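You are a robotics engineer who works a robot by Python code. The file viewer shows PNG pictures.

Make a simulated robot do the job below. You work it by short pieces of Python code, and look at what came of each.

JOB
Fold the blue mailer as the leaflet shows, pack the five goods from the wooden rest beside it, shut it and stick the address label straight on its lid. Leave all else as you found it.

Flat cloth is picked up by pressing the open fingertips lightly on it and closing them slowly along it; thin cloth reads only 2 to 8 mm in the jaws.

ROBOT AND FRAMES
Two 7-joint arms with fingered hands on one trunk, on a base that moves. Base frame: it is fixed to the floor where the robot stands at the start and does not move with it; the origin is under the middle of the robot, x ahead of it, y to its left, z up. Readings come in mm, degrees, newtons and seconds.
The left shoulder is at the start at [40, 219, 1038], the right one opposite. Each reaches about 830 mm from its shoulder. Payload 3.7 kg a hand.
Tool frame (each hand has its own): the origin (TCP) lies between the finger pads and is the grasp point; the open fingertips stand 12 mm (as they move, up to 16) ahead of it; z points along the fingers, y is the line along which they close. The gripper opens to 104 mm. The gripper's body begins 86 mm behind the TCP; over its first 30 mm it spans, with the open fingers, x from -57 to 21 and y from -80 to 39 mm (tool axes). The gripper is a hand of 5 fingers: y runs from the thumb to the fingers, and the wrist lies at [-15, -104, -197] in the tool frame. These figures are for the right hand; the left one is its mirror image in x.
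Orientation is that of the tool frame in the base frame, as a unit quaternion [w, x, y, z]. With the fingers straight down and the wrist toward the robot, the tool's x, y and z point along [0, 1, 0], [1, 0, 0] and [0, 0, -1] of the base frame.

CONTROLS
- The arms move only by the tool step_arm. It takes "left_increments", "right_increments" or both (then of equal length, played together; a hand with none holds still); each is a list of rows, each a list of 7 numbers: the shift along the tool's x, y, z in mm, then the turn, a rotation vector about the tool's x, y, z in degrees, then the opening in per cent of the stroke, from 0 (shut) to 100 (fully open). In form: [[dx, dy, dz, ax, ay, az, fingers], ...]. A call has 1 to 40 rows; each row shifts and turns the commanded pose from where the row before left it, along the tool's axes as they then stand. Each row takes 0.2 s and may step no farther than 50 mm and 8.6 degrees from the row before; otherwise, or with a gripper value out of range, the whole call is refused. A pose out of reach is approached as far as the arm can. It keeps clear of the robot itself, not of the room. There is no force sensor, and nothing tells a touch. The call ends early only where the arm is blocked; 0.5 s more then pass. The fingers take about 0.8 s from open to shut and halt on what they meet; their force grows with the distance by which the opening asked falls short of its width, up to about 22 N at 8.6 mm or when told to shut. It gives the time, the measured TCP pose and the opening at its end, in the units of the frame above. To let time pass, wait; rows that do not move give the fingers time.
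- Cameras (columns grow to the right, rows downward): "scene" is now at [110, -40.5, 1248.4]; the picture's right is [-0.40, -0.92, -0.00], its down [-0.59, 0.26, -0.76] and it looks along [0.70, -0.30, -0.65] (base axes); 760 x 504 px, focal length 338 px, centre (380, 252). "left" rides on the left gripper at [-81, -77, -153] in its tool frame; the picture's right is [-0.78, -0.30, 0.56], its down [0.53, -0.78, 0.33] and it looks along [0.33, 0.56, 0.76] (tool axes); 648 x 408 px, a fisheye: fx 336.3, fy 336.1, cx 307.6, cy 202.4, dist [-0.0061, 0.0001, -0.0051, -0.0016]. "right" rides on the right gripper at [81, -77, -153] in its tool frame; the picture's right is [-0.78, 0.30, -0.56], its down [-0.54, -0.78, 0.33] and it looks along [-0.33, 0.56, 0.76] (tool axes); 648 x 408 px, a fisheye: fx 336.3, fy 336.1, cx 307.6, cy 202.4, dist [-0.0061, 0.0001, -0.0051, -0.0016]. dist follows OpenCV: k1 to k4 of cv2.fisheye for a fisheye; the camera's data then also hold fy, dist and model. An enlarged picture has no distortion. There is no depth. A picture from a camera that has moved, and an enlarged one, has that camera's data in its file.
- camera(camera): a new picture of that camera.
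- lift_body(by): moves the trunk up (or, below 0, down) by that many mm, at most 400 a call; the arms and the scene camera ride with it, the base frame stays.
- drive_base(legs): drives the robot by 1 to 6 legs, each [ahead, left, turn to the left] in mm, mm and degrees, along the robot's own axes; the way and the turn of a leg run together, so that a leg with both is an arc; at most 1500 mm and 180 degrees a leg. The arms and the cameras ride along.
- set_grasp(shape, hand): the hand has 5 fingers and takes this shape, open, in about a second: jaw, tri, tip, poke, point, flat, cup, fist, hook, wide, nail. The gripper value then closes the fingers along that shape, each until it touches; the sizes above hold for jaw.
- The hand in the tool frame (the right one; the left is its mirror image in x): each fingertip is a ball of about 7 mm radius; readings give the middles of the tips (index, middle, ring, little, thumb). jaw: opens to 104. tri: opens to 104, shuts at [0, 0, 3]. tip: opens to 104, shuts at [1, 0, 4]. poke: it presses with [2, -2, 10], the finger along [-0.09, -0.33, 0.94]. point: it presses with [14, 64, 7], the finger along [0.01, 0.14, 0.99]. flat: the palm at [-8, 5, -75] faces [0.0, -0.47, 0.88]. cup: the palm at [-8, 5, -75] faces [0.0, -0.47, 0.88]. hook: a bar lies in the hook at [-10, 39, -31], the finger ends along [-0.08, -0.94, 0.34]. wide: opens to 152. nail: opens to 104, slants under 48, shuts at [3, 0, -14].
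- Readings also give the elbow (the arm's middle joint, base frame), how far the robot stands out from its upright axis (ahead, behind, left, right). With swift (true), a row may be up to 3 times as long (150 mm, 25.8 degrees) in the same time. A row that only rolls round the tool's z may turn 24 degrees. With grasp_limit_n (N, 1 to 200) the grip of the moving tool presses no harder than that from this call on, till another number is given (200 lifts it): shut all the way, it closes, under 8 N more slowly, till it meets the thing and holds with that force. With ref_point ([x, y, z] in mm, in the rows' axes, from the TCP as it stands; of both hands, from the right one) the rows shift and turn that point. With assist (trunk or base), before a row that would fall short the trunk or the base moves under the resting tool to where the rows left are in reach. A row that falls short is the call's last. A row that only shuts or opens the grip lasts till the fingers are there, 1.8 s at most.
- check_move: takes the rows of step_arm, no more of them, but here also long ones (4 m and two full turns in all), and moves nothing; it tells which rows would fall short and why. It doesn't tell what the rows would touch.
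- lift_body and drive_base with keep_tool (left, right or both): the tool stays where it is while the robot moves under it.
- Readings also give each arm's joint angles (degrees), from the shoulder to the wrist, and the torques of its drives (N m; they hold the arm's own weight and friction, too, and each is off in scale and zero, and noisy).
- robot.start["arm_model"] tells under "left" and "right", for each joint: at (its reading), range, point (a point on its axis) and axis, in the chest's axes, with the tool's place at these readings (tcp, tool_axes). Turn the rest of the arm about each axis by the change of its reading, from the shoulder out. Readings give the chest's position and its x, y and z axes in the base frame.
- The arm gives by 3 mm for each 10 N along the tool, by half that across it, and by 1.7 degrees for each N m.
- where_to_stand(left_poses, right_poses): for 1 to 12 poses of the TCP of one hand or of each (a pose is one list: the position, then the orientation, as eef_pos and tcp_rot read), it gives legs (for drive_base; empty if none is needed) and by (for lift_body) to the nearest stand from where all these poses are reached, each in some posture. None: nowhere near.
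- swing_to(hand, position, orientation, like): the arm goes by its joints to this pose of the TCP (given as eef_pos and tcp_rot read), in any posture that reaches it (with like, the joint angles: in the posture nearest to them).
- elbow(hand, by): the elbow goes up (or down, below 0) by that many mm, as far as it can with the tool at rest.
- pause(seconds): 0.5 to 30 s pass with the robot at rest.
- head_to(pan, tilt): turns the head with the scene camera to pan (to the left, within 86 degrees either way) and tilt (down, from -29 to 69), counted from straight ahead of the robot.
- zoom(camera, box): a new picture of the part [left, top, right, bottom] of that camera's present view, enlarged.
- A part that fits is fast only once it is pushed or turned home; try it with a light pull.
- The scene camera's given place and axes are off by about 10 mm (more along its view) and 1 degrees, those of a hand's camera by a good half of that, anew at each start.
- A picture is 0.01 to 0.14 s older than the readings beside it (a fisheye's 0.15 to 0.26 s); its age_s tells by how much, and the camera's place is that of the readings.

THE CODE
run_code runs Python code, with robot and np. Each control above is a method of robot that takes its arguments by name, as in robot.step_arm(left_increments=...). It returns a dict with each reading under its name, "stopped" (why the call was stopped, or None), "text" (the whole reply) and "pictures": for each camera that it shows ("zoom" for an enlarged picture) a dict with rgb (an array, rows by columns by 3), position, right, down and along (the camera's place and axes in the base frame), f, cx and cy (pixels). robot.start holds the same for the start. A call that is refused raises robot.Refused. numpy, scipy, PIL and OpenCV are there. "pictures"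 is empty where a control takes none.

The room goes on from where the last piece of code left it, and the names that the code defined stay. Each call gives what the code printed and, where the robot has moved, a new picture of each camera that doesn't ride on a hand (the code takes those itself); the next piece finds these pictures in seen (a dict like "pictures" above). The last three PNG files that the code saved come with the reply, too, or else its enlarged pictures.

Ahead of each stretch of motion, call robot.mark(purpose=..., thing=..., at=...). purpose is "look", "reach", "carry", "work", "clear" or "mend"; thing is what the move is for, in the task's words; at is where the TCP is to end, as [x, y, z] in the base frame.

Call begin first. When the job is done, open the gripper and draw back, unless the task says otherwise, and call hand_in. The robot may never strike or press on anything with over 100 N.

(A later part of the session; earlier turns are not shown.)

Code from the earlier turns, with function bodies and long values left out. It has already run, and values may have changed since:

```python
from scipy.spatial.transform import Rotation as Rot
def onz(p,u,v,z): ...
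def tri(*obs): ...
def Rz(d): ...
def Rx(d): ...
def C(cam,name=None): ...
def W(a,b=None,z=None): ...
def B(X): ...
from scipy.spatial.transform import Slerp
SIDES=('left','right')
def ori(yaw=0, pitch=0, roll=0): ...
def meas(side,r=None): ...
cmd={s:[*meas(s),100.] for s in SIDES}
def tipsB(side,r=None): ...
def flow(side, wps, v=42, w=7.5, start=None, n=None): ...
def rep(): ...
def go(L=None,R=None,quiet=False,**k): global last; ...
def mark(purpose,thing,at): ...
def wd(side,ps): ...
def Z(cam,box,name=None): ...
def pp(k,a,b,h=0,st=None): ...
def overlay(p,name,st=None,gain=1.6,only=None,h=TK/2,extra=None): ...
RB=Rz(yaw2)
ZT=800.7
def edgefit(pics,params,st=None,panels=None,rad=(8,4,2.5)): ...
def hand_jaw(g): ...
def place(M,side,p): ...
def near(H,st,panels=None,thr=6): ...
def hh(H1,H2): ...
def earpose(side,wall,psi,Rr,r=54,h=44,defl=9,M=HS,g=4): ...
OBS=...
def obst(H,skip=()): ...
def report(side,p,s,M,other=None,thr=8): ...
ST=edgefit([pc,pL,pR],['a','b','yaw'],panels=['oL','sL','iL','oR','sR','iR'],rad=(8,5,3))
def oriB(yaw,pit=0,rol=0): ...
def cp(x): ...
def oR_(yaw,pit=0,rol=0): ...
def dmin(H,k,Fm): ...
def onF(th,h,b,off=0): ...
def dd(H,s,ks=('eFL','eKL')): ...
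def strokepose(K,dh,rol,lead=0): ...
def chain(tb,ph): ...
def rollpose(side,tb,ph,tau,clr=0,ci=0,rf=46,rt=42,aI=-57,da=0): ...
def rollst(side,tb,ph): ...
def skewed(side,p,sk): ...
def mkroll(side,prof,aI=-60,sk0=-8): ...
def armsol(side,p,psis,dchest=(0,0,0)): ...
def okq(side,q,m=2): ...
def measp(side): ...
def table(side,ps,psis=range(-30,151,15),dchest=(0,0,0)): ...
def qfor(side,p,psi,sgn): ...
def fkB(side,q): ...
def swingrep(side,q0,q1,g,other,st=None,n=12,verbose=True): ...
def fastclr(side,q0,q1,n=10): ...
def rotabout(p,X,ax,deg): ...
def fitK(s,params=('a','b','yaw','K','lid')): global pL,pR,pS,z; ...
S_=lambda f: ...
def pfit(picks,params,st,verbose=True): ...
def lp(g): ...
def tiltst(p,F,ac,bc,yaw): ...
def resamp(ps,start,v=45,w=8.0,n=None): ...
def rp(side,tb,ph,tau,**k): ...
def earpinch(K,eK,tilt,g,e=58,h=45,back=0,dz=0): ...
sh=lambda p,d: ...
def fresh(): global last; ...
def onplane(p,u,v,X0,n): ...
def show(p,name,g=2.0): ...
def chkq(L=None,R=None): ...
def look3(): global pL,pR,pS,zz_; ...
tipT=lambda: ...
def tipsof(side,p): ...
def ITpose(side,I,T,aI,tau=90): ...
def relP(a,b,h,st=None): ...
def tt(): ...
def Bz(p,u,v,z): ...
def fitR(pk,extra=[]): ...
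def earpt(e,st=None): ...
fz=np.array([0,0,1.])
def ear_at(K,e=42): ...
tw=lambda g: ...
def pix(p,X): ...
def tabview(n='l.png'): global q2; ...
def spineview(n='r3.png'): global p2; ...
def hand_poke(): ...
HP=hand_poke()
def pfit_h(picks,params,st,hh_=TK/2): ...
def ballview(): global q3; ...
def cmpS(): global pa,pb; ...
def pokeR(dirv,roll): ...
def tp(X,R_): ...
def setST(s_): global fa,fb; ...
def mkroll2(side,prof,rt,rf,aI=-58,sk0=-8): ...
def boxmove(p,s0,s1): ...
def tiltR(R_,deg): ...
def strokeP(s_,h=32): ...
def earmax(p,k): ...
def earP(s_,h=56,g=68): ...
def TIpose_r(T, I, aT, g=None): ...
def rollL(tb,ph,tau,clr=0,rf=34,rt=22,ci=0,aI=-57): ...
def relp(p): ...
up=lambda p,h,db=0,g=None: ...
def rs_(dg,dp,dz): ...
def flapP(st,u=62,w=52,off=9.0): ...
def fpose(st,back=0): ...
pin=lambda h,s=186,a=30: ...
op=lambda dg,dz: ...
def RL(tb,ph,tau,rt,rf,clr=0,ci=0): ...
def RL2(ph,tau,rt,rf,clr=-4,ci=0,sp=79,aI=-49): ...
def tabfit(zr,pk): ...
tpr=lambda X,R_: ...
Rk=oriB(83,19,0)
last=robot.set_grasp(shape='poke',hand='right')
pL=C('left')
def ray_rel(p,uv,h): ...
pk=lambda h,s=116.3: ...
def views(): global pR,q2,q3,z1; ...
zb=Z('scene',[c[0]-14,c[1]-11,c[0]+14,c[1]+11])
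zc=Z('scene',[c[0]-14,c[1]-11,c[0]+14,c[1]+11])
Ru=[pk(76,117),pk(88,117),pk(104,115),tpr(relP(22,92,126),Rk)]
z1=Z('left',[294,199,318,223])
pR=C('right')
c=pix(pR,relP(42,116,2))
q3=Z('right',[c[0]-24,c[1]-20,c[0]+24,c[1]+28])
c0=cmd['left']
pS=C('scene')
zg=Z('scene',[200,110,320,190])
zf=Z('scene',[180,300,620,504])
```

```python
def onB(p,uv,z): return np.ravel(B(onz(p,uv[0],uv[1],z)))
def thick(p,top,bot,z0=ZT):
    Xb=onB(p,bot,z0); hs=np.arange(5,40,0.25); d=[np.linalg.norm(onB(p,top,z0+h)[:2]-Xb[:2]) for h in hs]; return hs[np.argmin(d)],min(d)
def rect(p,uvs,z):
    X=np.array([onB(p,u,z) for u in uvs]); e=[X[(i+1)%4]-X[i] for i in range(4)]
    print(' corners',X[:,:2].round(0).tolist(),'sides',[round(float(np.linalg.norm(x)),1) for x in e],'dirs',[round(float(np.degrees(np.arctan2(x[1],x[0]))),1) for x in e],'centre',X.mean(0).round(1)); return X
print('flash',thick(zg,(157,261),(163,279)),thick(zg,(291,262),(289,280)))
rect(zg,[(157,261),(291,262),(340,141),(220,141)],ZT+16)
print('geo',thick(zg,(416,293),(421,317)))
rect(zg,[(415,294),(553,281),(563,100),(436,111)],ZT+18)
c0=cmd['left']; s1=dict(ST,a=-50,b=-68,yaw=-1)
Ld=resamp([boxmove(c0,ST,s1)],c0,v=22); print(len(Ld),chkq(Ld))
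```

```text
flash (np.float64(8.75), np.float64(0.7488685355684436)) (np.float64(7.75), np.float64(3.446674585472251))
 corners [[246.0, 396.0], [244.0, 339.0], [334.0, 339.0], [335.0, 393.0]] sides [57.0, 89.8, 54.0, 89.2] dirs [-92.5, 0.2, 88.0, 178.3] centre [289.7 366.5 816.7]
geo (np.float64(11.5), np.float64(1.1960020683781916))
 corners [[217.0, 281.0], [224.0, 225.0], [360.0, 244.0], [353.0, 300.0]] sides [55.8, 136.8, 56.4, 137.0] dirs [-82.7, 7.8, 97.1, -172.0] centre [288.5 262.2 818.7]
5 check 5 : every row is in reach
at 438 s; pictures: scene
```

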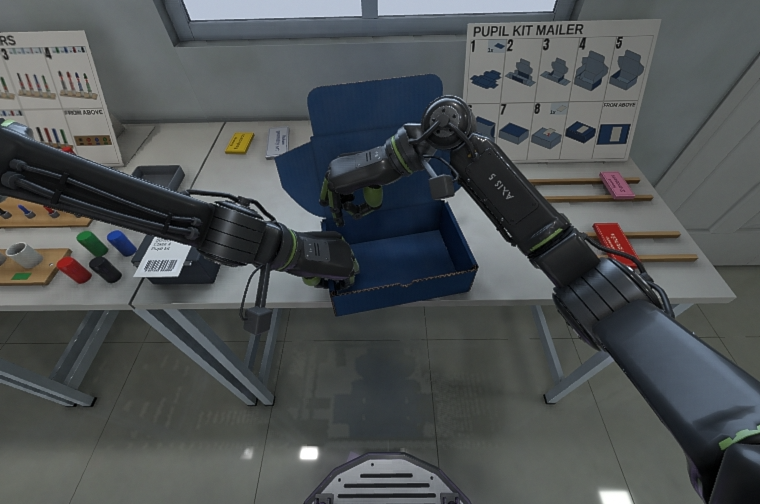

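```python
c0=cmd['left']; s1=dict(ST,a=15,b=-45,yaw=-3)
Ld=[tuple(c0)]*3+resamp([sh(boxmove(c0,ST,s1),-fz*1.0)],c0,v=22)
c1=cmd['right']; preR=(np.array([-184,-430,935.]),ori(113,0,0),100)
Rd=flow('right',[(np.array([-140,-90,945.]),ori(98,14,0),100),preR],v=45,w=7)
n=max(len(Ld),len(Rd))
for i in range(n):
    l=Ld[min(i,len(Ld)-1)]; r=Rd[min(i,len(Rd)-1)]; f=np.clip((i-2)/(len(Ld)-3),0,1); s=dict(ST,**{k:ST[k]+f*(s1[k]-ST[k]) for k in('a','b','yaw')})
    Hr=place(HP,'right',r); Hl=place(hand_jaw(12),'left',l); print(i,hh(Hr,Hl),near(Hr,s,thr=25)[:1],obst(Hl),obst(Hr))
print(OBS); print(chkq(Ld,Rd))
```

```text
0 (35, 'index', 'little') [] (27, 'table', 'index') (126, 'table', 'index')
1 (67, 'middle', 'palm') [] (27, 'table', 'index') (131, 'table', 'index')
2 (97, 'middle', 'palm') [] (27, 'table', 'index') (134, 'table', 'index')
3 (130, 'middle', 'palm') [] (27, 'table', 'index') (134, 'table', 'index')
4 (168, 'middle', 'middle') [] (27, 'table', 'index') (134, 'table', 'index')
5 (208, 'ring', 'middle') [] (27, 'table', 'index') (133, 'table', 'index')
6 (250, 'ring', 'middle') [] (27, 'table', 'index') (133, 'table', 'index')
7 (293, 'little', 'middle') [] (27, 'table', 'index') (131, 'table', 'index')
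8 (338, 'little', 'middle') [] (27, 'table', 'index') (126, 'rails', 'index')
9 (383, 'little', 'index') [] (26, 'table', 'index') (125, 'rails', 'index')
10 (430, 'little', 'index') [] (26, 'table', 'index') (107, 'red', 'index')
{'disp': ([-192, 303, 800], [-22, 450, 873]), 'water': ([-8, 295, 800], [58, 440, 818]), 'rails': ([-122, -640, 800], [122, -355, 816]), 'red': ([-140, -525, 800], [-20, -460, 832]), 'leaflet': ([185, -660, 800], [400, -210, 1110]), 'table': ([-202, -660, 770], [405, 450, 800.7])}
check 11 : every row is in reach
at 438 s; pictures: scene
```

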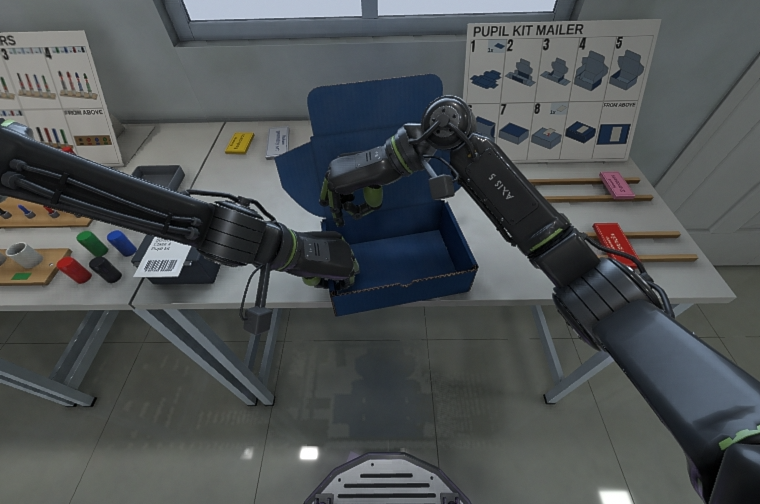

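```python
mark('carry','blue mailer: slide it fully onto the table',Ld[-1][0])
go(Ld,Rd)
look3(); setST(s1)
zs=Z('scene',[280,60,520,280]); show(zs,'a.png',1.7); show(pL,'b.png',1.7)
```

```text
t 441.6 | ["left joints allow a turn about the tool's z of: [50.0, -30.0]", "right joints allow a turn about the tool's z of: [80.0, -260.0]"]
left P [-20.4  72.6 845.1] err [ 2.7 -2.5  4.9] rot [-0.1  0.4 -0. ] gap 11.1 q [  88.   27. -108.   66.  126.  -44.  -77.]
right P [-182.6 -425.4  939.4] err [1.4 4.6 4.4] rot [ 0.3 -0.   0.1] gap 0.0 q [ 67.  62. -55.  69. -68. 110.  79.]
at 442 s; pictures: scene, a.png, b.png
```

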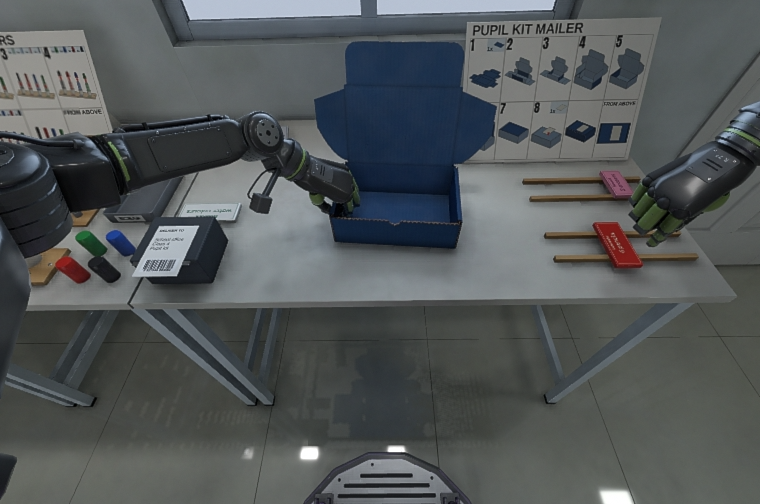

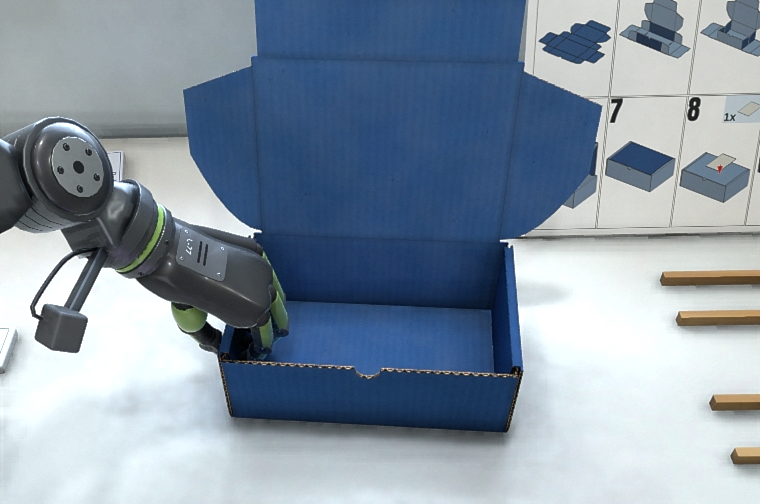

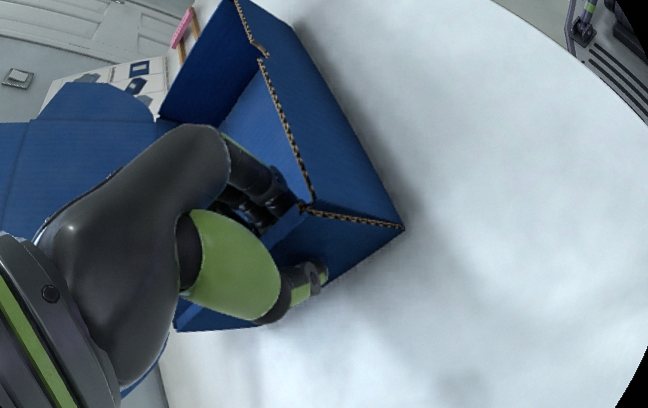

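```python
c0=cmd['left']
mark('clear','blue mailer: left side wall',c0[0]+fz*60)
go([(c0[0],c0[1],34)],None,grasp_limit_n=200); tt()
pL=C('left'); c=pix(pL,pp('sL',-76.4,205,0)); z1=Z('left',[c[0]-22,c[1]-22,c[0]+22,c[1]+22]); show(z1,'a.png',2.2)
zw=Z('scene',[130,180,260,290]); show(zw,'b.png',1.3)
zp=Z('scene',[520,160,700,280]); show(zp,'c.png',1.3)
```

```text
t 443.5 | ["left joints allow a turn about the tool's z of: [60.0, -30.0]"]
left P [-20.6  74.2 842.5] err [ 2.5 -0.9  2.3] rot [-0.1  0.2  0.2] gap 33.7 q [  88.   28. -108.   67.  125.  -43.  -76.]
right P [-183.9 -424.9  939. ] err [0.1 5.1 4. ] rot [ 0.4 -0.   0.1] gap 0.0 q [ 67.  62. -55.  70. -68. 110.  79.]
left [[-45.6, 93.7, 33.0], [-30.5, 91.7, 38.2], [-15.6, 92.3, 46.6], [-4.3, 88.2, 63.2], [-41.0, 142.9, 38.1]]
right [[-180.4, -390.7, 134.1], [-168.9, -389.7, 183.9], [-153.1, -385.6, 192.3], [-142.3, -380.5, 198.6], [-183.3, -395.4, 177.7]]
at 443 s; pictures: scene, a.png, b.png, c.png
```

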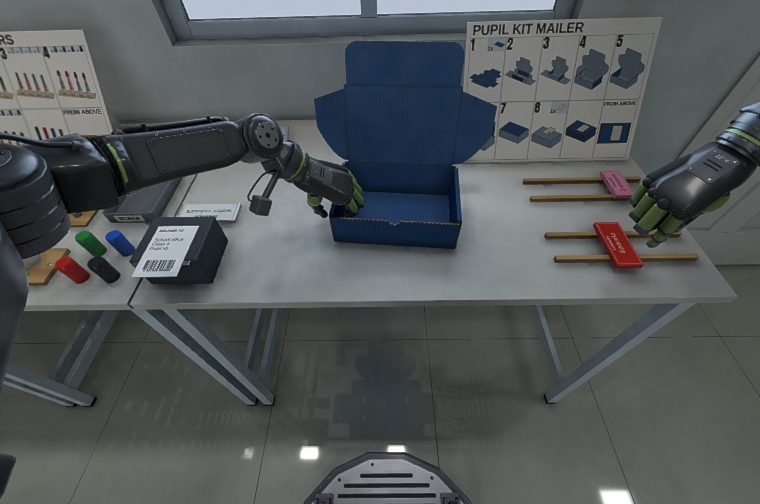

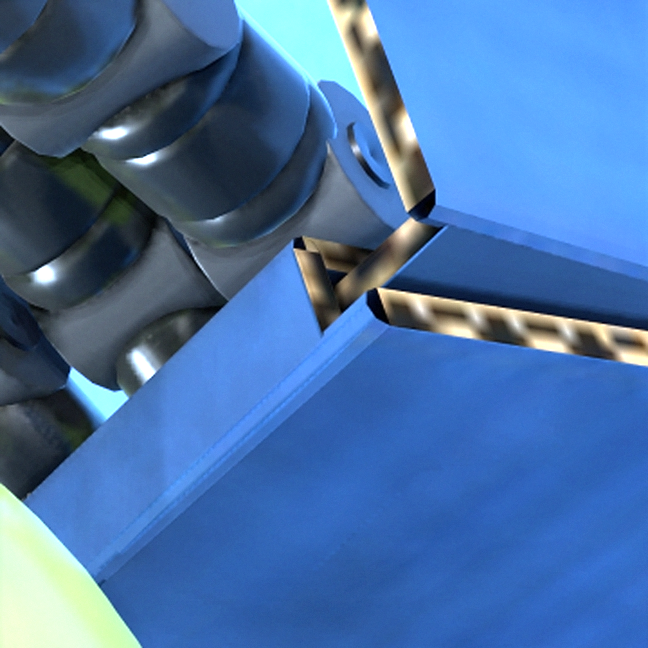

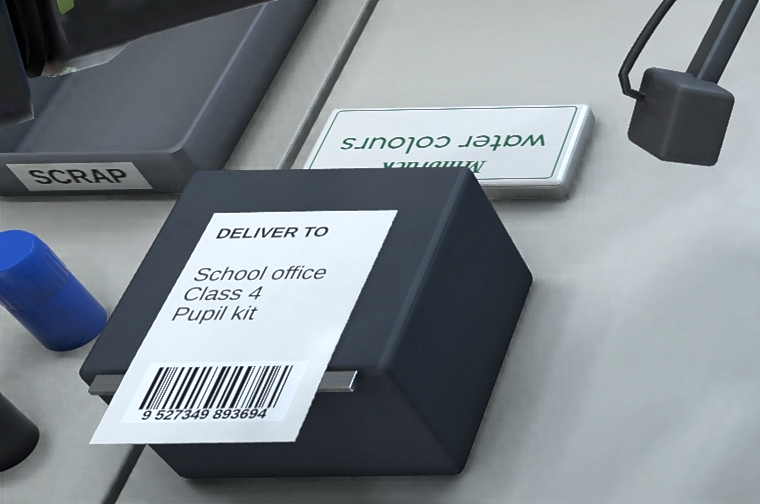

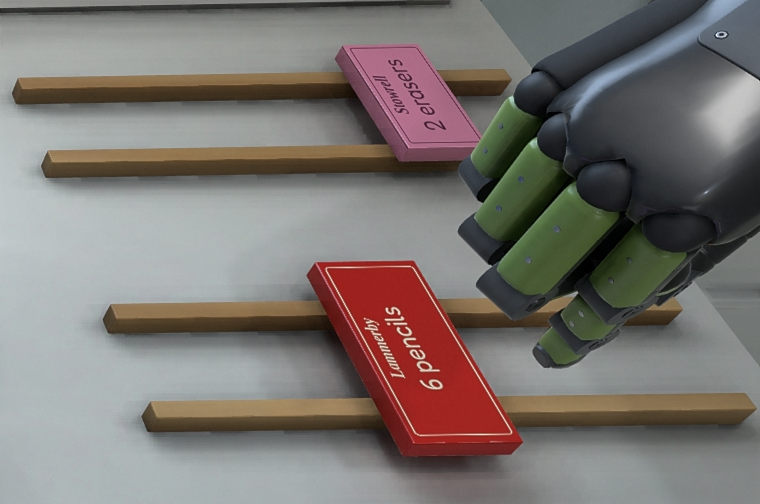

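```python
print('rail',thick(zp,(152,411),(147,432)),thick(zp,(114,313),(108,333)))
hr=12.5
print('pencil',thick(zp,(412,443),(402,455),ZT+hr),thick(zp,(317,262),(307,274),ZT+hr))
Xp=rect(zp,[(412,443),(523,442),(413,260),(317,262)],ZT+hr+9)
print('eraser',thick(zp,(408,149),(398,162),ZT+hr),thick(zp,(343,45),(335,58),ZT+hr))
Xe=rect(zp,[(408,149),(490,147),(417,44),(343,45)],ZT+hr+10)
for uv in [(153,402),(748,393),(113,304),(676,296),(50,151),(20,78),(505,68)]: print(onB(zp,uv,ZT+hr).round(0),end=' ')
print('\nwater',thick(zw,(566,184),(570,199)),thick(zw,(588,104),(594,120)))
Xw=rect(zw,[(296,186),(565,184),(589,103),(333,107)],ZT+12)
print('disp',thick(zw,(470,166),(533,281)),[onB(zw,u,ZT).round(0) for u in [(533,281),(463,473),(183,478)]],[onB(zw,u,ZT+70).round(0) for u in [(470,166),(197,171),(385,370),(80,378)]])
```

```text
rail (np.float64(13.5), np.float64(2.976909207584274)) (np.float64(13.5), np.float64(1.9958895155817633))
pencil (np.float64(8.75), np.float64(0.2392335320002408)) (np.float64(9.0), np.float64(0.6305917459512282))
 corners [[-145.0, -455.0], [-146.0, -503.0], [-36.0, -503.0], [-36.0, -456.0]] sides [48.2, 110.1, 46.6, 109.5] dirs [-90.4, -0.0, 90.3, 179.1] centre [ -90.6 -479.   822.2]
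eraser (np.float64(9.25), np.float64(0.3665686969054622)) (np.float64(9.0), np.float64(0.16301011761867412))
 corners [[42.0, -534.0], [43.0, -576.0], [128.0, -576.0], [128.0, -535.0]] sides [42.5, 84.9, 40.8, 85.6] dirs [-89.4, 0.4, 89.5, 179.2] centre [  85.2 -555.   823.2]
[-114. -355.  813.] [-113. -625.  813.] [ -53. -355.  813.] [ -54. -625.  813.] [  57. -355.  813.] [ 117. -355.  813.] [ 118. -625.  813.] 
water (np.float64(9.5), np.float64(1.4969277986468958)) (np.float64(10.5), np.float64(0.6691662417646979))
 corners [[-1.0, 429.0], [-3.0, 300.0], [53.0, 302.0], [53.0, 431.0]] sides [129.4, 55.6, 128.4, 54.3] dirs [-90.7, 2.9, 89.8, -178.1] centre [ 25.3 365.5 812.7]
disp (np.float64(39.75), np.float64(42.49385982173499)) [array([-53., 305., 801.]), array([-158.,  306.,  801.]), array([-158.,  424.,  801.])] [array([-48., 308., 871.]), array([-48., 425., 871.]), array([-157.,  307.,  871.]), array([-158.,  425.,  871.])]
at 443 s; pictures: none, as the robot has not moved
```

```python
G={'geo':dict(c=(288.5,262.2),yaw=7.6,L=137,Wd=56,t=12,z=ZT),'flash':dict(c=(292,367.5),yaw=-0.7,L=90,Wd=56,t=9,z=ZT),
   'water':dict(c=(25.3,365.5),yaw=89.5,L=129,Wd=55,t=10.5,z=ZT),'pencil':dict(c=(-90.6,-479),yaw=0,L=110,Wd=47.5,t=9,z=ZT+12.7),'eraser':dict(c=(85.2,-555),yaw=0,L=85,Wd=41.5,t=9,z=ZT+12.7)}
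c0=cmd['left']
Lo=flow('left',[(c0[0]+fz*62,c0[1],36),(np.array([-60,170,985.]),c0[1],60),(np.array([-110,290,1010.]),c0[1],80)],v=45)
print(chkq(Lo))
def toW(p):
    Rw=np.column_stack([W(np.array([1.,0,0]))-W(np.zeros(3)),W(np.array([0,1.,0]))-W(np.zeros(3)),[0,0,1]]) 
    q=Rot.from_matrix(Rw@p[1]).as_quat(); return [float(x) for x in np.ravel(W(p[0]))],[float(q[3]),float(q[0]),float(q[1]),float(q[2])]
print(toW(cmd['left']),last['left_eef_pos'],last['left_tcp_rot'])
tl=lambda R_,t: Rot.from_rotvec(np.array([0,-np.radians(t),0])).as_matrix()@R_
LP=[(np.array([286,262,812.]),tl(ori(-82.4),12),0),(np.array([25,355,812.]),ori(0),0),(np.array([292,358,812.]),ori(0),0),(relP(5,0,20),oriB(0),0)]
RP=[(np.array([-95,-479,824.]),ori(90),0),(np.array([85,-550,824.]),ori(0),0),(relP(5,0,40),oriB(0),0)]
r=robot.where_to_stand(left_poses=[sum(toW(p),[]) for p in LP],right_poses=[sum(toW(p),[]) for p in RP]); print(r['text'][:600])
```

```text
check 8 : every row is in reach
([612.425948308756, -346.5763249734372, 840.2056559963307], [-0.009849751519276152, 0.9850891553765139, -0.09857440382841517, 0.14066067419313583]) [614.8, -347.8, 842.5] [-0.009, 0.985, -0.097, 0.139]
legs: [[375.0, 0.0, 0.0]]
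by: 0.0
at 443 s; pictures: scene
```

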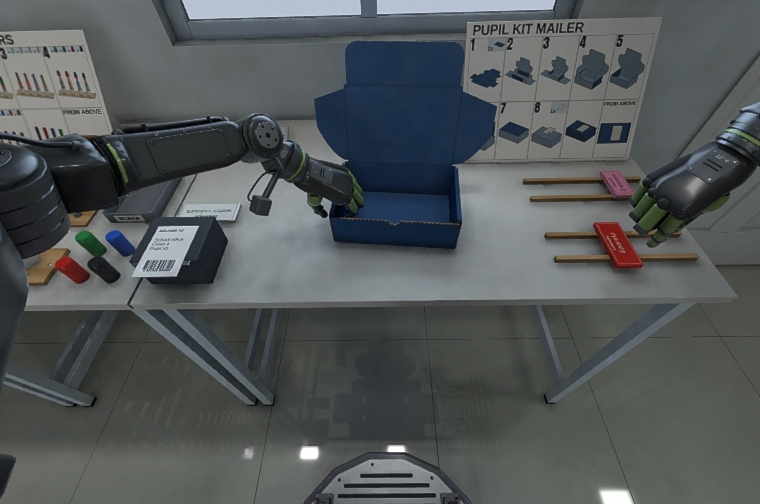

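```python
def standB():
    x,y,h=last['robot x, y, heading']; P=B(np.array([x,y,0.])); hB=h-np.degrees(np.arctan2(RB[1,0],RB[0,0])); return np.array([P[0],P[1],hB])
print(standB(), np.degrees(np.arctan2(RB[1,0],RB[0,0])))
def asnow(p,stand,dz=0):
    s0=standB(); M=Rz(s0[2]-stand[2])
    return (M@(p[0]-np.array([stand[0],stand[1],dz]))+np.array([s0[0],s0[1],0]),M@p[1],p[2])
RNG={s:np.array(robot.start['arm_model'][s]['range']) for s in SIDES}
def sols(side,p,psis=range(-20,100,10)):
    out=[]
    for psi,q,e in armsol(side,p,psis):
        m=np.minimum(q-RNG[side][:,0],RNG[side][:,1]-q).min()
        if m>3: out.append((psi,q.round(0).astype(int),round(m)))
    return out
def summ(side,p,br=1):
    S=[x for x in sols(side,p) if np.sign(x[1][5])==br]
    if not S: return 'none'
    b=max(S,key=lambda x:min(x[2],25)-abs(x[0]-30)*0.2); return f"psi {min(x[0] for x in S)}..{max(x[0] for x in S)} e.g. {b[0]} {b[1].tolist()}"
LPn={'geo':LP[0],'geo up':sh(LP[0],fz*110),'box0':LP[3],'box0 up':sh(LP[3],fz*110),'water':LP[1],'water up':sh(LP[1],fz*110),'flash':LP[2],'box-90':(relP(5,0,45),oriB(-90),0),'box-90 up':(relP(5,0,130),oriB(-90),0)}
RPn={'pencil':RP[0],'eraser':RP[1],'box0':RP[2],'box0 up':sh(RP[2],fz*90),'box90':(relP(5,0,50),oriB(90),0)}
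for stand in [(-400,20,-15),(-385,30,-12)]:
    print(stand)
    for k,p in LPn.items(): q=asnow(p,stand); print('  L',k,wd('left',[q]),summ('left',q),'|',summ('left',q,-1))
    for k,p in RPn.items(): q=asnow(p,stand); print('  R',k,wd('right',[q]),summ('right',q),'|',summ('right',q,-1))
```

```text
[-620.5  -19.3    0.2] -7.949133554526755
(-400, 20, -15)
  L geo [581.] psi -20..90 e.g. 30 [50, 35, -9, 44, -113, 83, 89] | psi -20..90 e.g. 30 [50, 35, -9, 44, 67, -83, -91]
  L geo up [564.] psi -20..90 e.g. 40 [59, 43, -22, 53, -102, 88, 102] | psi -20..90 e.g. 40 [59, 43, -22, 53, 78, -88, -78]
  L box0 [351.] psi -10..90 e.g. 90 [77, 23, -103, 118, -144, 94, -68] | psi -10..90 e.g. 90 [77, 23, -103, 118, 36, -94, 112]
  L box0 up [328.] psi 80..90 e.g. 90 [88, 24, -92, 123, -128, 102, -72] | psi 80..90 e.g. 90 [88, 24, -92, 123, 52, -102, 108]
  L water [298.] psi 0..90 e.g. 60 [-34, 42, 32, 129, -142, 70, -157] | psi -20..90 e.g. 30 [-17, 21, 38, 129, 32, -86, 0]
  L water up [266.] psi 30..90 e.g. 40 [-14, 42, 43, 136, -132, 100, -162] | psi 30..90 e.g. 30 [-7, 35, 42, 136, 44, -106, 11]
  L flash [527.] psi 60..90 e.g. 90 [61, 63, -72, 68, -116, 44, -152] | psi -20..90 e.g. 30 [33, 37, 2, 68, 30, -69, 1]
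  L box-90 [390.] psi 0..90 e.g. 30 [31, 18, -30, 108, -123, 93, 150] | psi 0..90 e.g. 40 [36, 24, -38, 108, 62, -85, -26]
  L box-90 up [377.] psi 20..60 e.g. 30 [42, 17, -28, 112, -117, 102, 160] | psi 20..90 e.g. 50 [52, 29, -44, 112, 74, -86, -14]
  R pencil [521.] psi 50..90 e.g. 90 [61, 66, -71, 70, -62, 88, 74] | psi 50..90 e.g. 90 [61, 66, -71, 70, 118, -88, -106]
  R eraser [550.] psi 0..90 e.g. 20 [43, 30, 3, 60, -140, 74, 148] | psi -20..90 e.g. 30 [43, 34, -6, 60, 47, -71, -28]
  R box0 [374.] psi -10..90 e.g. 90 [80, 15, -101, 112, -142, 82, -87] | psi -10..90 e.g. 70 [63, 15, -84, 112, 29, -91, 79]
  R box0 up [359.] psi 50..90 e.g. 90 [88, 15, -92, 116, -130, 88, -91] | psi 50..90 e.g. 90 [88, 15, -92, 116, 50, -88, 89]
  R box90 [455.] psi 10..90 e.g. 40 [47, 11, -48, 91, -110, 88, 137] | psi 10..90 e.g. 40 [47, 11, -48, 91, 70, -88, -43]
(-385, 30, -12)
  L geo [573.] psi -20..90 e.g. 30 [49, 32, -11, 48, -113, 83, 92] | psi -20..90 e.g. 30 [49, 32, -11, 48, 67, -83, -88]
  L geo up [557.] psi -20..90 e.g. 30 [57, 36, -13, 57, -111, 92, 103] | psi -20..90 e.g. 30 [57, 36, -13, 57, 69, -92, -77]
  L box0 [359.] psi -10..90 e.g. 90 [78, 17, -104, 116, -143, 94, -67] | psi -10..90 e.g. 90 [78, 17, -104, 116, 37, -94, 113]
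  L box0 up [336.] psi 80..90 e.g. 90 [88, 18, -92, 121, -127, 102, -71] | psi 80..90 e.g. 90 [88, 18, -92, 121, 53, -102, 109]
  L water [288.] psi 10..90 e.g. 50 [-26, 36, 27, 132, -145, 76, -162] | psi -20..90 e.g. 30 [-16, 21, 32, 132, 30, -87, 2]
  L water up [254.] psi 30..90 e.g. 30 [-4, 35, 37, 139, -137, 108, -166] | psi 30..90 e.g. 30 [-4, 35, 37, 139, 43, -108, 14]
  L flash [519.] psi 50..90 e.g. 90 [64, 60, -76, 71, -119, 45, -148] | psi -20..90 e.g. 30 [34, 34, -2, 71, 29, -70, 3]
  L box-90 [393.] psi 0..80 e.g. 30 [33, 15, -35, 108, -124, 92, 152] | psi 0..90 e.g. 30 [33, 15, -35, 108, 56, -92, -28]
  L box-90 up [380.] psi 20..50 e.g. 30 [43, 13, -32, 111, -118, 101, 161] | psi 20..90 e.g. 50 [54, 25, -48, 111, 73, -86, -13]
  R pencil [512.] psi 60..90 e.g. 90 [50, 72, -59, 74, -63, 89, 73] | psi 60..90 e.g. 90 [50, 72, -59, 74, 117, -89, -107]
  R eraser [538.] psi 0..90 e.g. 20 [37, 33, 9, 64, -139, 77, 147] | psi -20..90 e.g. 30 [37, 38, 1, 64, 48, -73, -29]
  R box0 [347.] psi 60..90 e.g. 90 [79, 20, -101, 118, -143, 84, -84] | psi -10..90 e.g. 80 [70, 21, -92, 118, 32, -89, 89]
  R box0 up [330.] psi 60..90 e.g. 90 [88, 21, -92, 122, -130, 90, -87] | psi 60..90 e.g. 90 [88, 21, -92, 122, 50, -90, 93]
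  R box90 [428.] psi 10..90 e.g. 40 [43, 16, -44, 99, -110, 89, 139] | psi 10..90 e.g. 40 [43, 16, -44, 99, 70, -89, -41]
at 443 s; pictures: none, as the robot has not moved
```

```python
setST(edgefit([zs],['a','b','yaw','lid','K','F'],dict(ST,lid=-11),panels=['lid','tuck','dL','dR','F','oR'],rad=(8,4,2.5)))
overlay(zs,'a.png',ST)
stand2=(-395,20,-15)
Rgeo=tl(ori(-82.4),12)
hovG=(np.array([255,262,925.]),Rgeo,78)
preL=asnow(hovG,stand2); print(preL[0])
c0=cmd['left']
Lo=flow('left',[(c0[0]+fz*66,c0[1],36),(np.array([-50,190,950.]),Slerp([0,1],Rot.from_matrix([c0[1],preL[1]]))(0.4).as_matrix(),55),preL],v=45)
for p in Lo:
    H=place(hand_jaw(p[2]),'left',p); print(p[0].round(0),near(H,ST,thr=6)[:2],obst(H),wd('left',[p]))
print(chkq(Lo))
```

```text
{'a': 10.6, 'b': -51.2, 'yaw': -5.6, 'lid': -8.0, 'K': 84.6, 'F': 80.4} [128] res 0.33
[-57.  385.1 925. ]
[-23.  75. 885.] [] (70, 'table', 'index') [523.]
[-24.  77. 913.] [] (98, 'table', 'index') [518.]
[-32. 104. 932.] [] (117, 'table', 'index') [504.]
[-43. 149. 945.] [] (131, 'disp', 'thumb') [490.]
[-50. 192. 950.] [] (98, 'disp', 'thumb') [485.]
[-52. 230. 950.] [] (74, 'disp', 'thumb') [487.]
[-54. 267. 948.] [] (65, 'disp', 'thumb') [493.]
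[-56. 306. 944.] [] (60, 'disp', 'thumb') [501.]
[-57. 345. 937.] [] (53, 'disp', 'thumb') [514.]
[-57. 385. 925.] [] (40, 'disp', 'thumb') [530.]
check 10 : every row is in reach
at 443 s; pictures: scene, a.png
```

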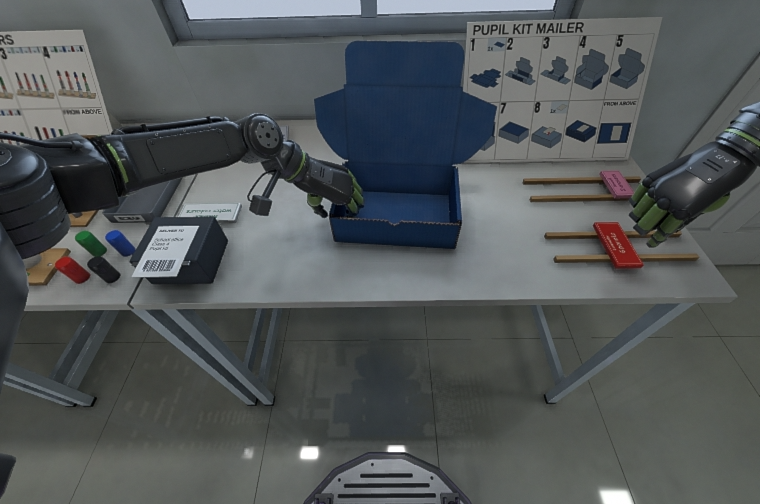

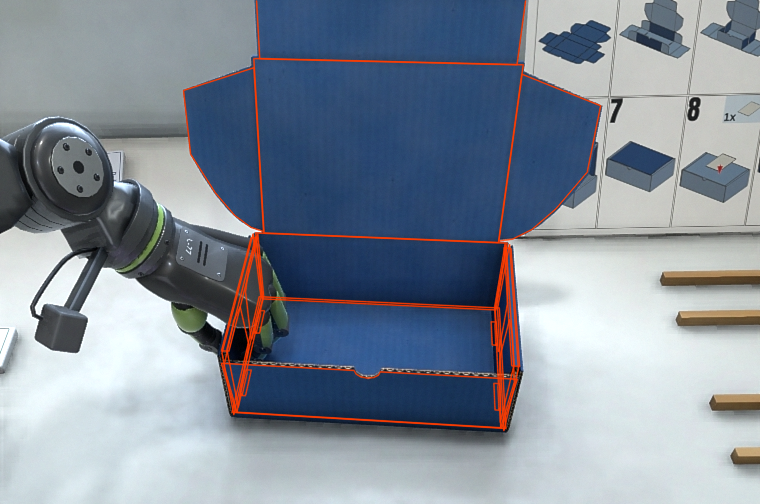

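```python
ST['F']=83.7
mark('reach','geometry set',np.array([288,262,812.]))
go(Lo,None)
last=robot.set_grasp(shape='jaw',hand='right'); cmd['right'][2]=100
s0=standB()
last=robot.drive_base(legs=[[220,60,-15]])
print(last['text'][:300]); s1_=standB(); print(s0,s1_)
def ride(s0,s1):
    M=Rz(s1[2]-s0[2])
    for sd in SIDES:
        P,R,g=cmd[sd]; cmd[sd]=[M@(P-np.array([s0[0],s0[1],0]))+np.array([s1[0],s1[1],0]),M@R,g]
ride(s0,s1_); rep()
look3(); show(pL,'a.png',1.3); show(pR,'b.png',1.3)
```

```text
t 446.5 | ["left joints allow a turn about the tool's z of: [60.0, -40.0]"]
left P [-55.9 386.  923.9] err [ 1.1  0.8 -1.1] rot [-0.4  0.2 -0.3] gap 81.9 q [  96.   62. -106.   66.  133.  -58.  -82.]
right P [-183.9 -424.6  940.3] err [0.1 5.4 5.3] rot [ 0.3 -0.   0.1] gap 0.0 q [ 67.  62. -55.  69. -68. 110.  79.]
t: 449.9
left_eef_pos: [911.6, -199.5, 924.9]
left_tcp_rot: [0.015, 0.995, 0.0, 0.101]
left_finger_gap: 81.9
left_shape: jaw
left_fingertips: [[-5.9, 47.9, 4.2], [11.3, 46.7, 4.1], [27.6, 48.5, 0.4], [41.4, 45.9, -13.9], [0.1, -47.5, 3.1]]
left_joint angles: [95.5, 62.2, -105.7, 66.2, 132.6, -58.2, 
[-620.5  -19.3    0.2] [-393.1   15.5  -14.5]
left P [252.9 262.1 924.9] err [-1.6 -1.6 -0.1] rot [-0.2  0.3 -0.2] gap 81.9 q [  96.   62. -106.   66.  133.  -58.  -81.]
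right P [ -75.8 -488.5  940. ] err [-0.7  4.1  5. ] rot [0.1 0.  0.2] gap 102.5 q [ 67.  62. -55.  69. -68. 110.  79.]
at 450 s; pictures: scene, a.png, b.png
```

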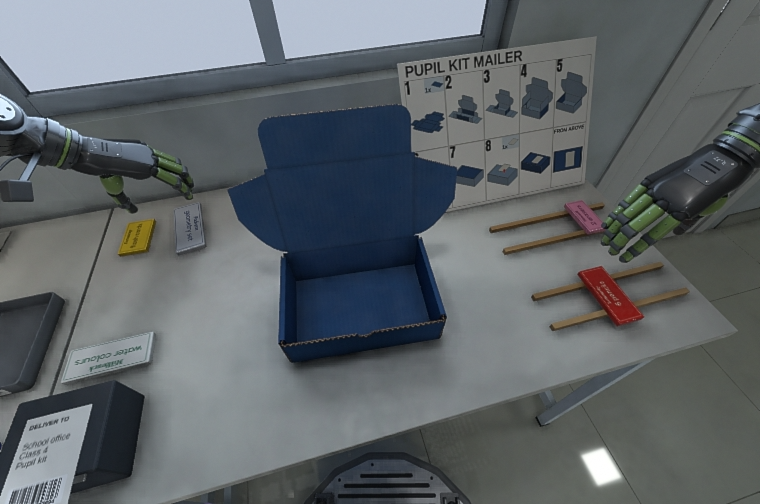

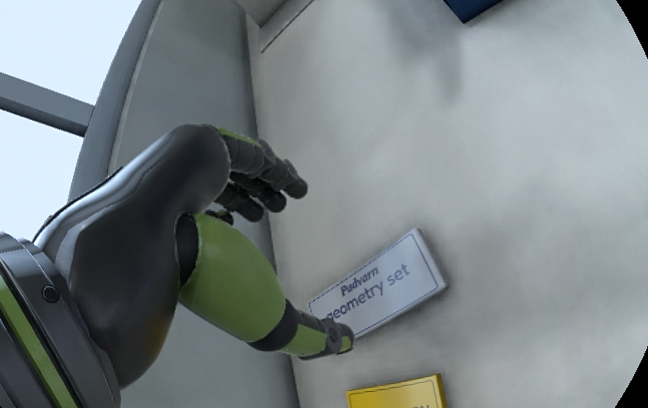

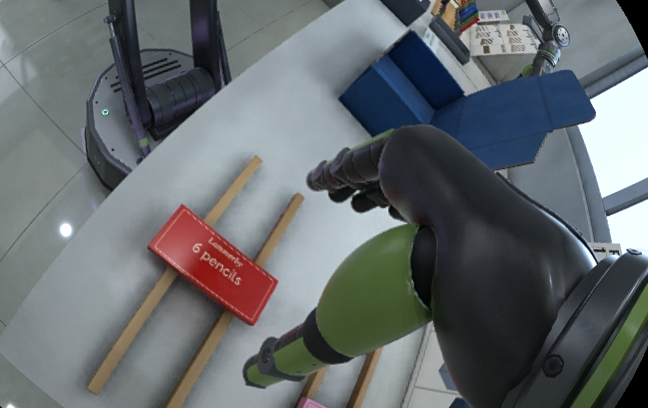

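```python
za=Z('left',[290,205,470,385]); show(za,'a.png',1.3)
zb=Z('scene',[105,190,225,270]); show(zb,'b.png',1.5)
zc=Z('right',[135,185,295,345]); show(zc,'c.png',1.3)
```

```text
at 450 s; pictures: a.png, b.png, c.png
```

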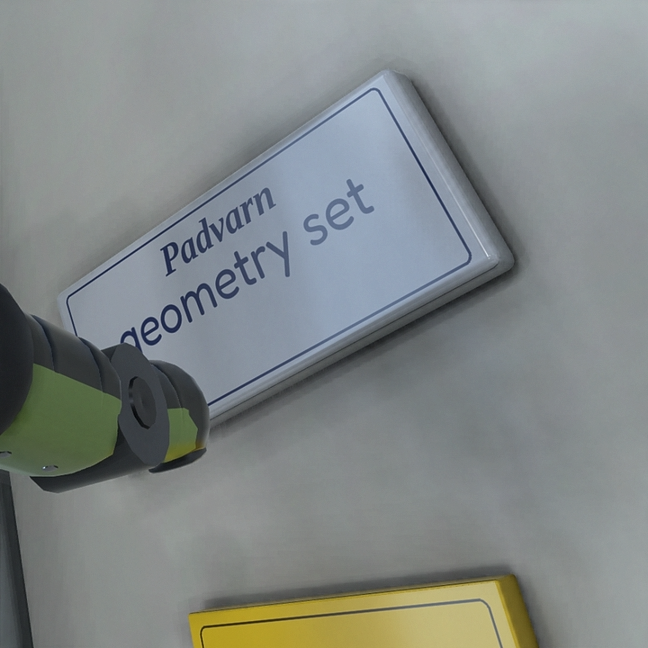

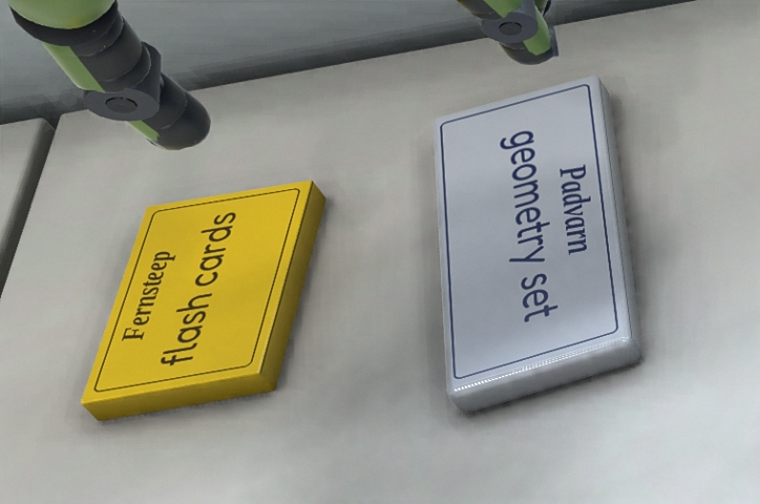

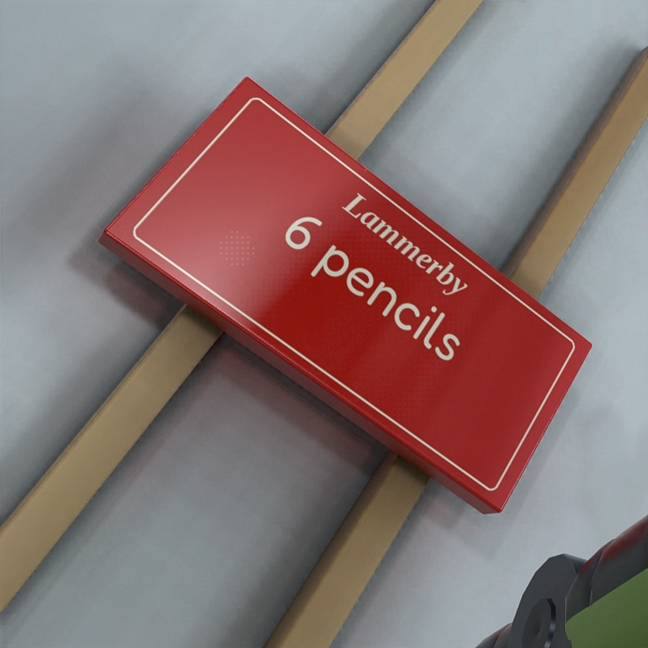

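```python
print('geo frame L'); X=[onB(za,u,ZT+12) for u in [(474,260),(377,86),(64,296)]]; print(np.round(X,1),((X[0]+X[2])/2).round(1),np.degrees(np.arctan2(*(X[2]-X[1])[1::-1])),np.linalg.norm(X[0]-X[1]),np.linalg.norm(X[2]-X[1]))
print('geo frame S'); rect(zb,[(454,380),(618,330),(588,82),(439,124)],ZT+12)
print('geo out S'); rect(zb,[(447,397),(634,340),(600,75),(433,119)],ZT+11)
print('tri',[B(tri([(za,*u),(zb,*v)])[0] if isinstance(tri([(za,*u),(zb,*v)]),tuple) else tri([(za,*u),(zb,*v)])).round(1) for u,v in [((474,260),(454,380)),((377,86),(618,330)),((64,296),(588,82))]])
print('flash',thick(zb,(81,403),(100,421)),thick(zb,(259,374),(274,391)),thick(zb,(312,181),(326,198))); rect(zb,[(81,403),(259,374),(312,181),(147,208)],ZT+9.5)
print([onB(za,u,ZT+9.5).round(1) for u in [(497,579),(189,614)]])
print('pencil R'); rect(zc,[(246,77),(104,230),(501,511),(592,346)],ZT+21.7); print([onB(zc,u,ZT+12.7).round(0) for u in [(340,140),(362,155),(510,270),(535,290)]])
```

```text
geo frame L
[[231.9 284.4 812.7]
 [238.9 233.9 812.7]
 [367.6 250.9 812.7]] [299.8 267.6 812.7] 7.512765601936071 50.889216358679576 129.88073927142068
geo frame S
 corners [[231.0, 284.0], [238.0, 233.0], [366.0, 252.0], [358.0, 302.0]] sides [51.0, 129.0, 51.2, 128.6] dirs [-81.3, 8.1, 99.0, -171.8] centre [298.3 267.8 812.7]
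geo out S
 corners [[225.0, 286.0], [233.0, 228.0], [370.0, 248.0], [363.0, 305.0]] sides [58.0, 138.0, 57.6, 139.2] dirs [-81.5, 8.2, 97.4, -172.0] centre [297.7 266.9 811.7]
Traceback (most recent call last):
  File "code356", line 5, in <module>
    print('tri',[B(tri([(za,*u),(zb,*v)])[0] if isinstance(tri([(za,*u),(zb,*v)]),tuple) else tri([(za,*u),(zb,*v)])).round(1) for u,v in [((474,260),(454,380)),((377,86),(618,330)),((64,296),(588,82))]])
                                                           ~~~^^^^^^^^^^^^^^^^^^^
  File "code4", line 17, in tri
    for p,u,v in obs:
        ^^^^^
ValueError: not enough values to unpack (expected 3, got 2)
at 450 s; pictures: none, as the robot has not moved
```

```python
print('flash',thick(zb,(81,403),(100,421)),thick(zb,(259,374),(274,391)),thick(zb,(312,181),(326,198))); rect(zb,[(81,403),(259,374),(312,181),(147,208)],ZT+9.5)
print([onB(za,u,ZT+9.5).round(1) for u in [(497,579),(189,614)]])
print('geo thick',thick(zb,(447,397),(464,413)),thick(zb,(634,340),(641,361)))
print('pencil R'); rect(zc,[(246,77),(104,230),(501,511),(592,346)],ZT+21.7); print([onB(zc,u,ZT+12.7).round(0) for u in [(340,140),(362,155),(510,270),(535,290)]])
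zs=Z('scene',[260,220,470,375]); show(zs,'a.png',1.9)
```

```text
flash (np.float64(9.75), np.float64(0.1714176471560408)) (np.float64(9.0), np.float64(0.16162993318577276)) (np.float64(8.75), np.float64(0.20557642850767785))
 corners [[256.0, 402.0], [253.0, 348.0], [343.0, 344.0], [345.0, 399.0]] sides [54.5, 89.8, 54.5, 88.9] dirs [-93.0, -2.3, 87.9, 177.7] centre [299.5 373.2 810.2]
[array([255.3, 348.6, 810.2]), array([345.1, 345.2, 810.2])]
geo thick (np.float64(9.25), np.float64(0.9780557045945203)) (np.float64(9.5), np.float64(1.7754079083535044))
pencil R
 corners [[-146.0, -452.0], [-146.0, -499.0], [-35.0, -499.0], [-35.0, -452.0]] sides [47.3, 110.6, 47.2, 110.7] dirs [-90.3, 0.0, 89.7, 180.0] centre [ -90.5 -475.4  822.4]
[array([-119., -446.,  813.]), array([-112., -445.,  813.]), array([ -63., -445.,  813.]), array([ -54., -445.,  813.])]
at 450 s; pictures: a.png
```

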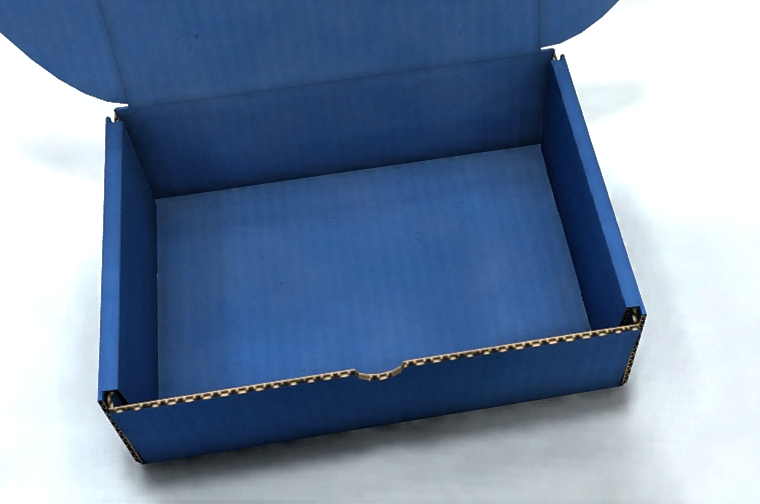

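```python
picks=[(zs,'oL',-80.5,123.2,141,462),(zs,'oR',-80.5,-123.2,623,385),(zs,'F',-157.3,120.4,108,409),(zs,'F',-157.3,-120.4,641,325),(zs,'F',-157.3,10.6,357,372),(zs,'F',-157.3,-10.6,403,364),(zs,'oL',80.5,202,108,119),(zs,'oR',80.5,-202,563,56),(zs,'oL',-80.5,202,101,402),(zs,'oR',-80.5,-202,644,316),(zs,'K',157.3,120,116,109),(zs,'K',157.3,-120,554,49)]
s3=pfit(picks,['a','b','yaw','F','K','oL','oR'],dict(ST)); s4=pfit(picks,['a','b','yaw','F','K','dz'],dict(ST))
setST(s3)
G['geo'].update(c=(299,267.5),yaw=7.9,L=140,Wd=58,t=11); G['flash'].update(c=(299.8,373.5),yaw=-2.3,Wd=54.5,t=9.2); G['pencil'].update(c=(-90.5,-476.5))
def tipsT(side,g):
    h=7.5+0.515*g; T=np.array([(6,h,4.0),(-11,h,4.0),(-27.5,h+1,0.4),(0,-h-0.5,3.1)]); 
    if side=='left': T[:,0]*=-1
    return T
def grasp(side,c,R_,gw,zsup,clr=0.8):
    T=tipsT(side,gw)
    best=None
    for d in np.arange(-4,4.1,0.25):
        R2=R_@Rx(d); z=(T@R2.T)[:,2]; e=abs(z[3]-z[:3].min())
        if best is None or e<best[0]: best=(e,R2,z)
    _,R2,z=best
    return (np.array([c[0],c[1],zsup+7+clr-z.min()]),R2,gw),(z-z.min()+7+clr).round(1)
for t_ in (6,9,12):
    Rg=Rz(7.9)@tl(ori(-90),t_); cG=np.array(G['geo']['c'])+Rz(7.9)[:2,0]*(-3)
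    p,zz=grasp('left',cG,Rg,57,ZT); print(t_,p[0].round(1),zz,wd('left',[p]),chkq(resamp([sh(p,fz*30),p],cmd['left'])))
```

```text
{'a': 6.7, 'b': -49.8, 'yaw': -5.6, 'F': 85.6, 'K': 84.6, 'oL': 89.3, 'oR': 89.5} [ 1.  2. -0.  1.  1.  0. -1.  0. -0. -1.  0. -0.  0. -1. -0. -0. -0. -1.  0. -1.  0. -0. -0.  0.]
{'a': 5.8, 'b': -49.7, 'yaw': -5.6, 'F': 85.7, 'K': 84.9, 'dz': 1.5} [ 0.  2.  0.  1.  0.  1. -0.  0. -0. -1.  0. -0.  1. -1. -1. -1.  0. -1. -0. -0. -0. -0. -0.  0.]
6 [296.  267.1 812.4] [ 7.9  9.7 15.   7.8] [611.] check 3 : every row is in reach
9 [296.  267.1 812.5] [ 7.9 10.6 16.7  7.8] [602.] check 3 : every row is in reach
12 [296.  267.1 812.6] [ 7.9 11.4 18.4  7.8] [592.] check 3 : every row is in reach
at 450 s; pictures: scene
```

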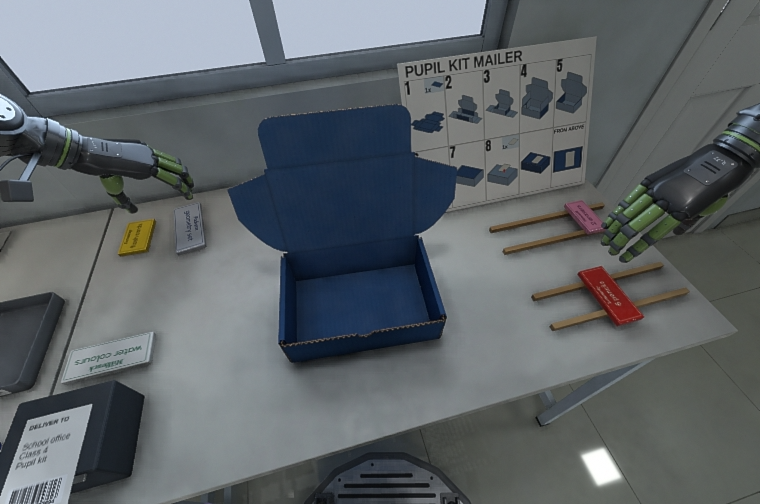

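```python
Rg=Rz(7.9)@tl(ori(-90),6); pG,zz=grasp('left',cG,Rg,57,ZT); pG=(pG[0],pG[1],78)
La=flow('left',[sh(pG,fz*45-np.array([6,0,0])),sh(pG,fz*8)],v=36)
go(La,None)
def errof(side): return meas(side)[0]-cmd[side][0]
print((tipsB('left')-np.array([0,0,ZT])).round(1).tolist())
pL=C('left'); show(pL,'a.png',1.3)
```

```text
t 451.9 | ["left joints allow a turn about the tool's z of: [0.0, -40.0]"]
left P [295.3 266.2 818.8] err [-0.7 -0.9 -1.6] rot [-0.4  0.1 -0.2] gap 81.9 q [  77.   38.  -97.   19.  142.  -72. -102.]
right P [ -75.9 -488.7  939.8] err [-0.7  3.9  4.8] rot [0.2 0.  0.1] gap 102.5 q [ 66.  62. -55.  69. -68. 109.  79.]
[[296.2, 217.9, 14.6], [313.0, 221.4, 16.5], [328.9, 221.8, 21.9], [340.7, 226.4, 37.4], [289.5, 313.2, 13.7]]
at 452 s; pictures: scene, a.png
```

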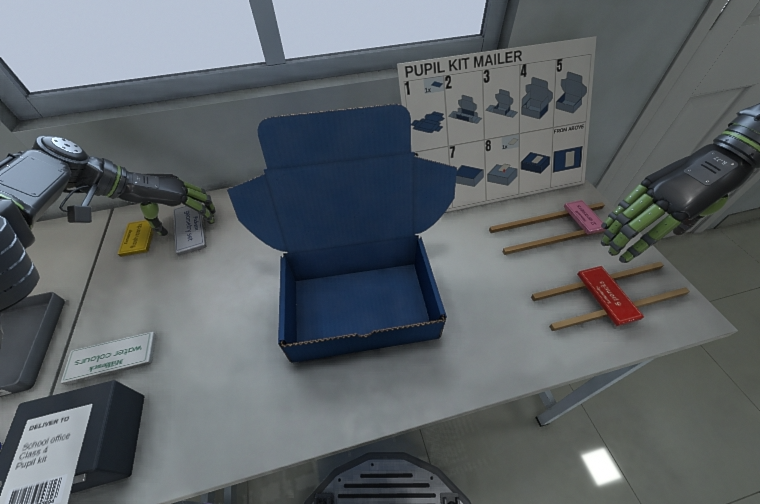

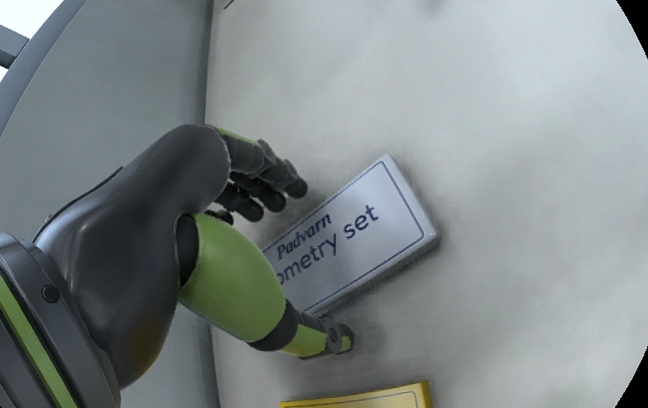

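```python
e=errof('left'); p=sh(pG,-e)
go([(p[0],p[1],70),(p[0],p[1],0)],None,grasp_limit_n=10)
print((tipsB('left')-np.array([0,0,ZT])).round(1).tolist())
gpose=meas('left'); pL=C('left'); show(pL,'a.png',1.3)
```

```text
t 453.8 | ["left joints allow a turn about the tool's z of: [0.0, -50.0]"]
left P [294.7 266.1 814.3] err [-2.  -1.9  0.3] rot [-0.4  0.1 -0.2] gap 54.3 q [  76.   36.  -96.   15.  142.  -74. -103.]
right P [ -75.9 -488.9  939.8] err [-0.8  3.7  4.8] rot [0.2 0.  0.1] gap 102.5 q [ 66.  62. -55.  69. -68. 109.  79.]
[[293.2, 235.2, 9.9], [310.4, 236.4, 11.5], [326.1, 242.1, 17.0], [338.7, 244.7, 30.7], [289.5, 305.7, 9.4]]
at 454 s; pictures: scene, a.png
```

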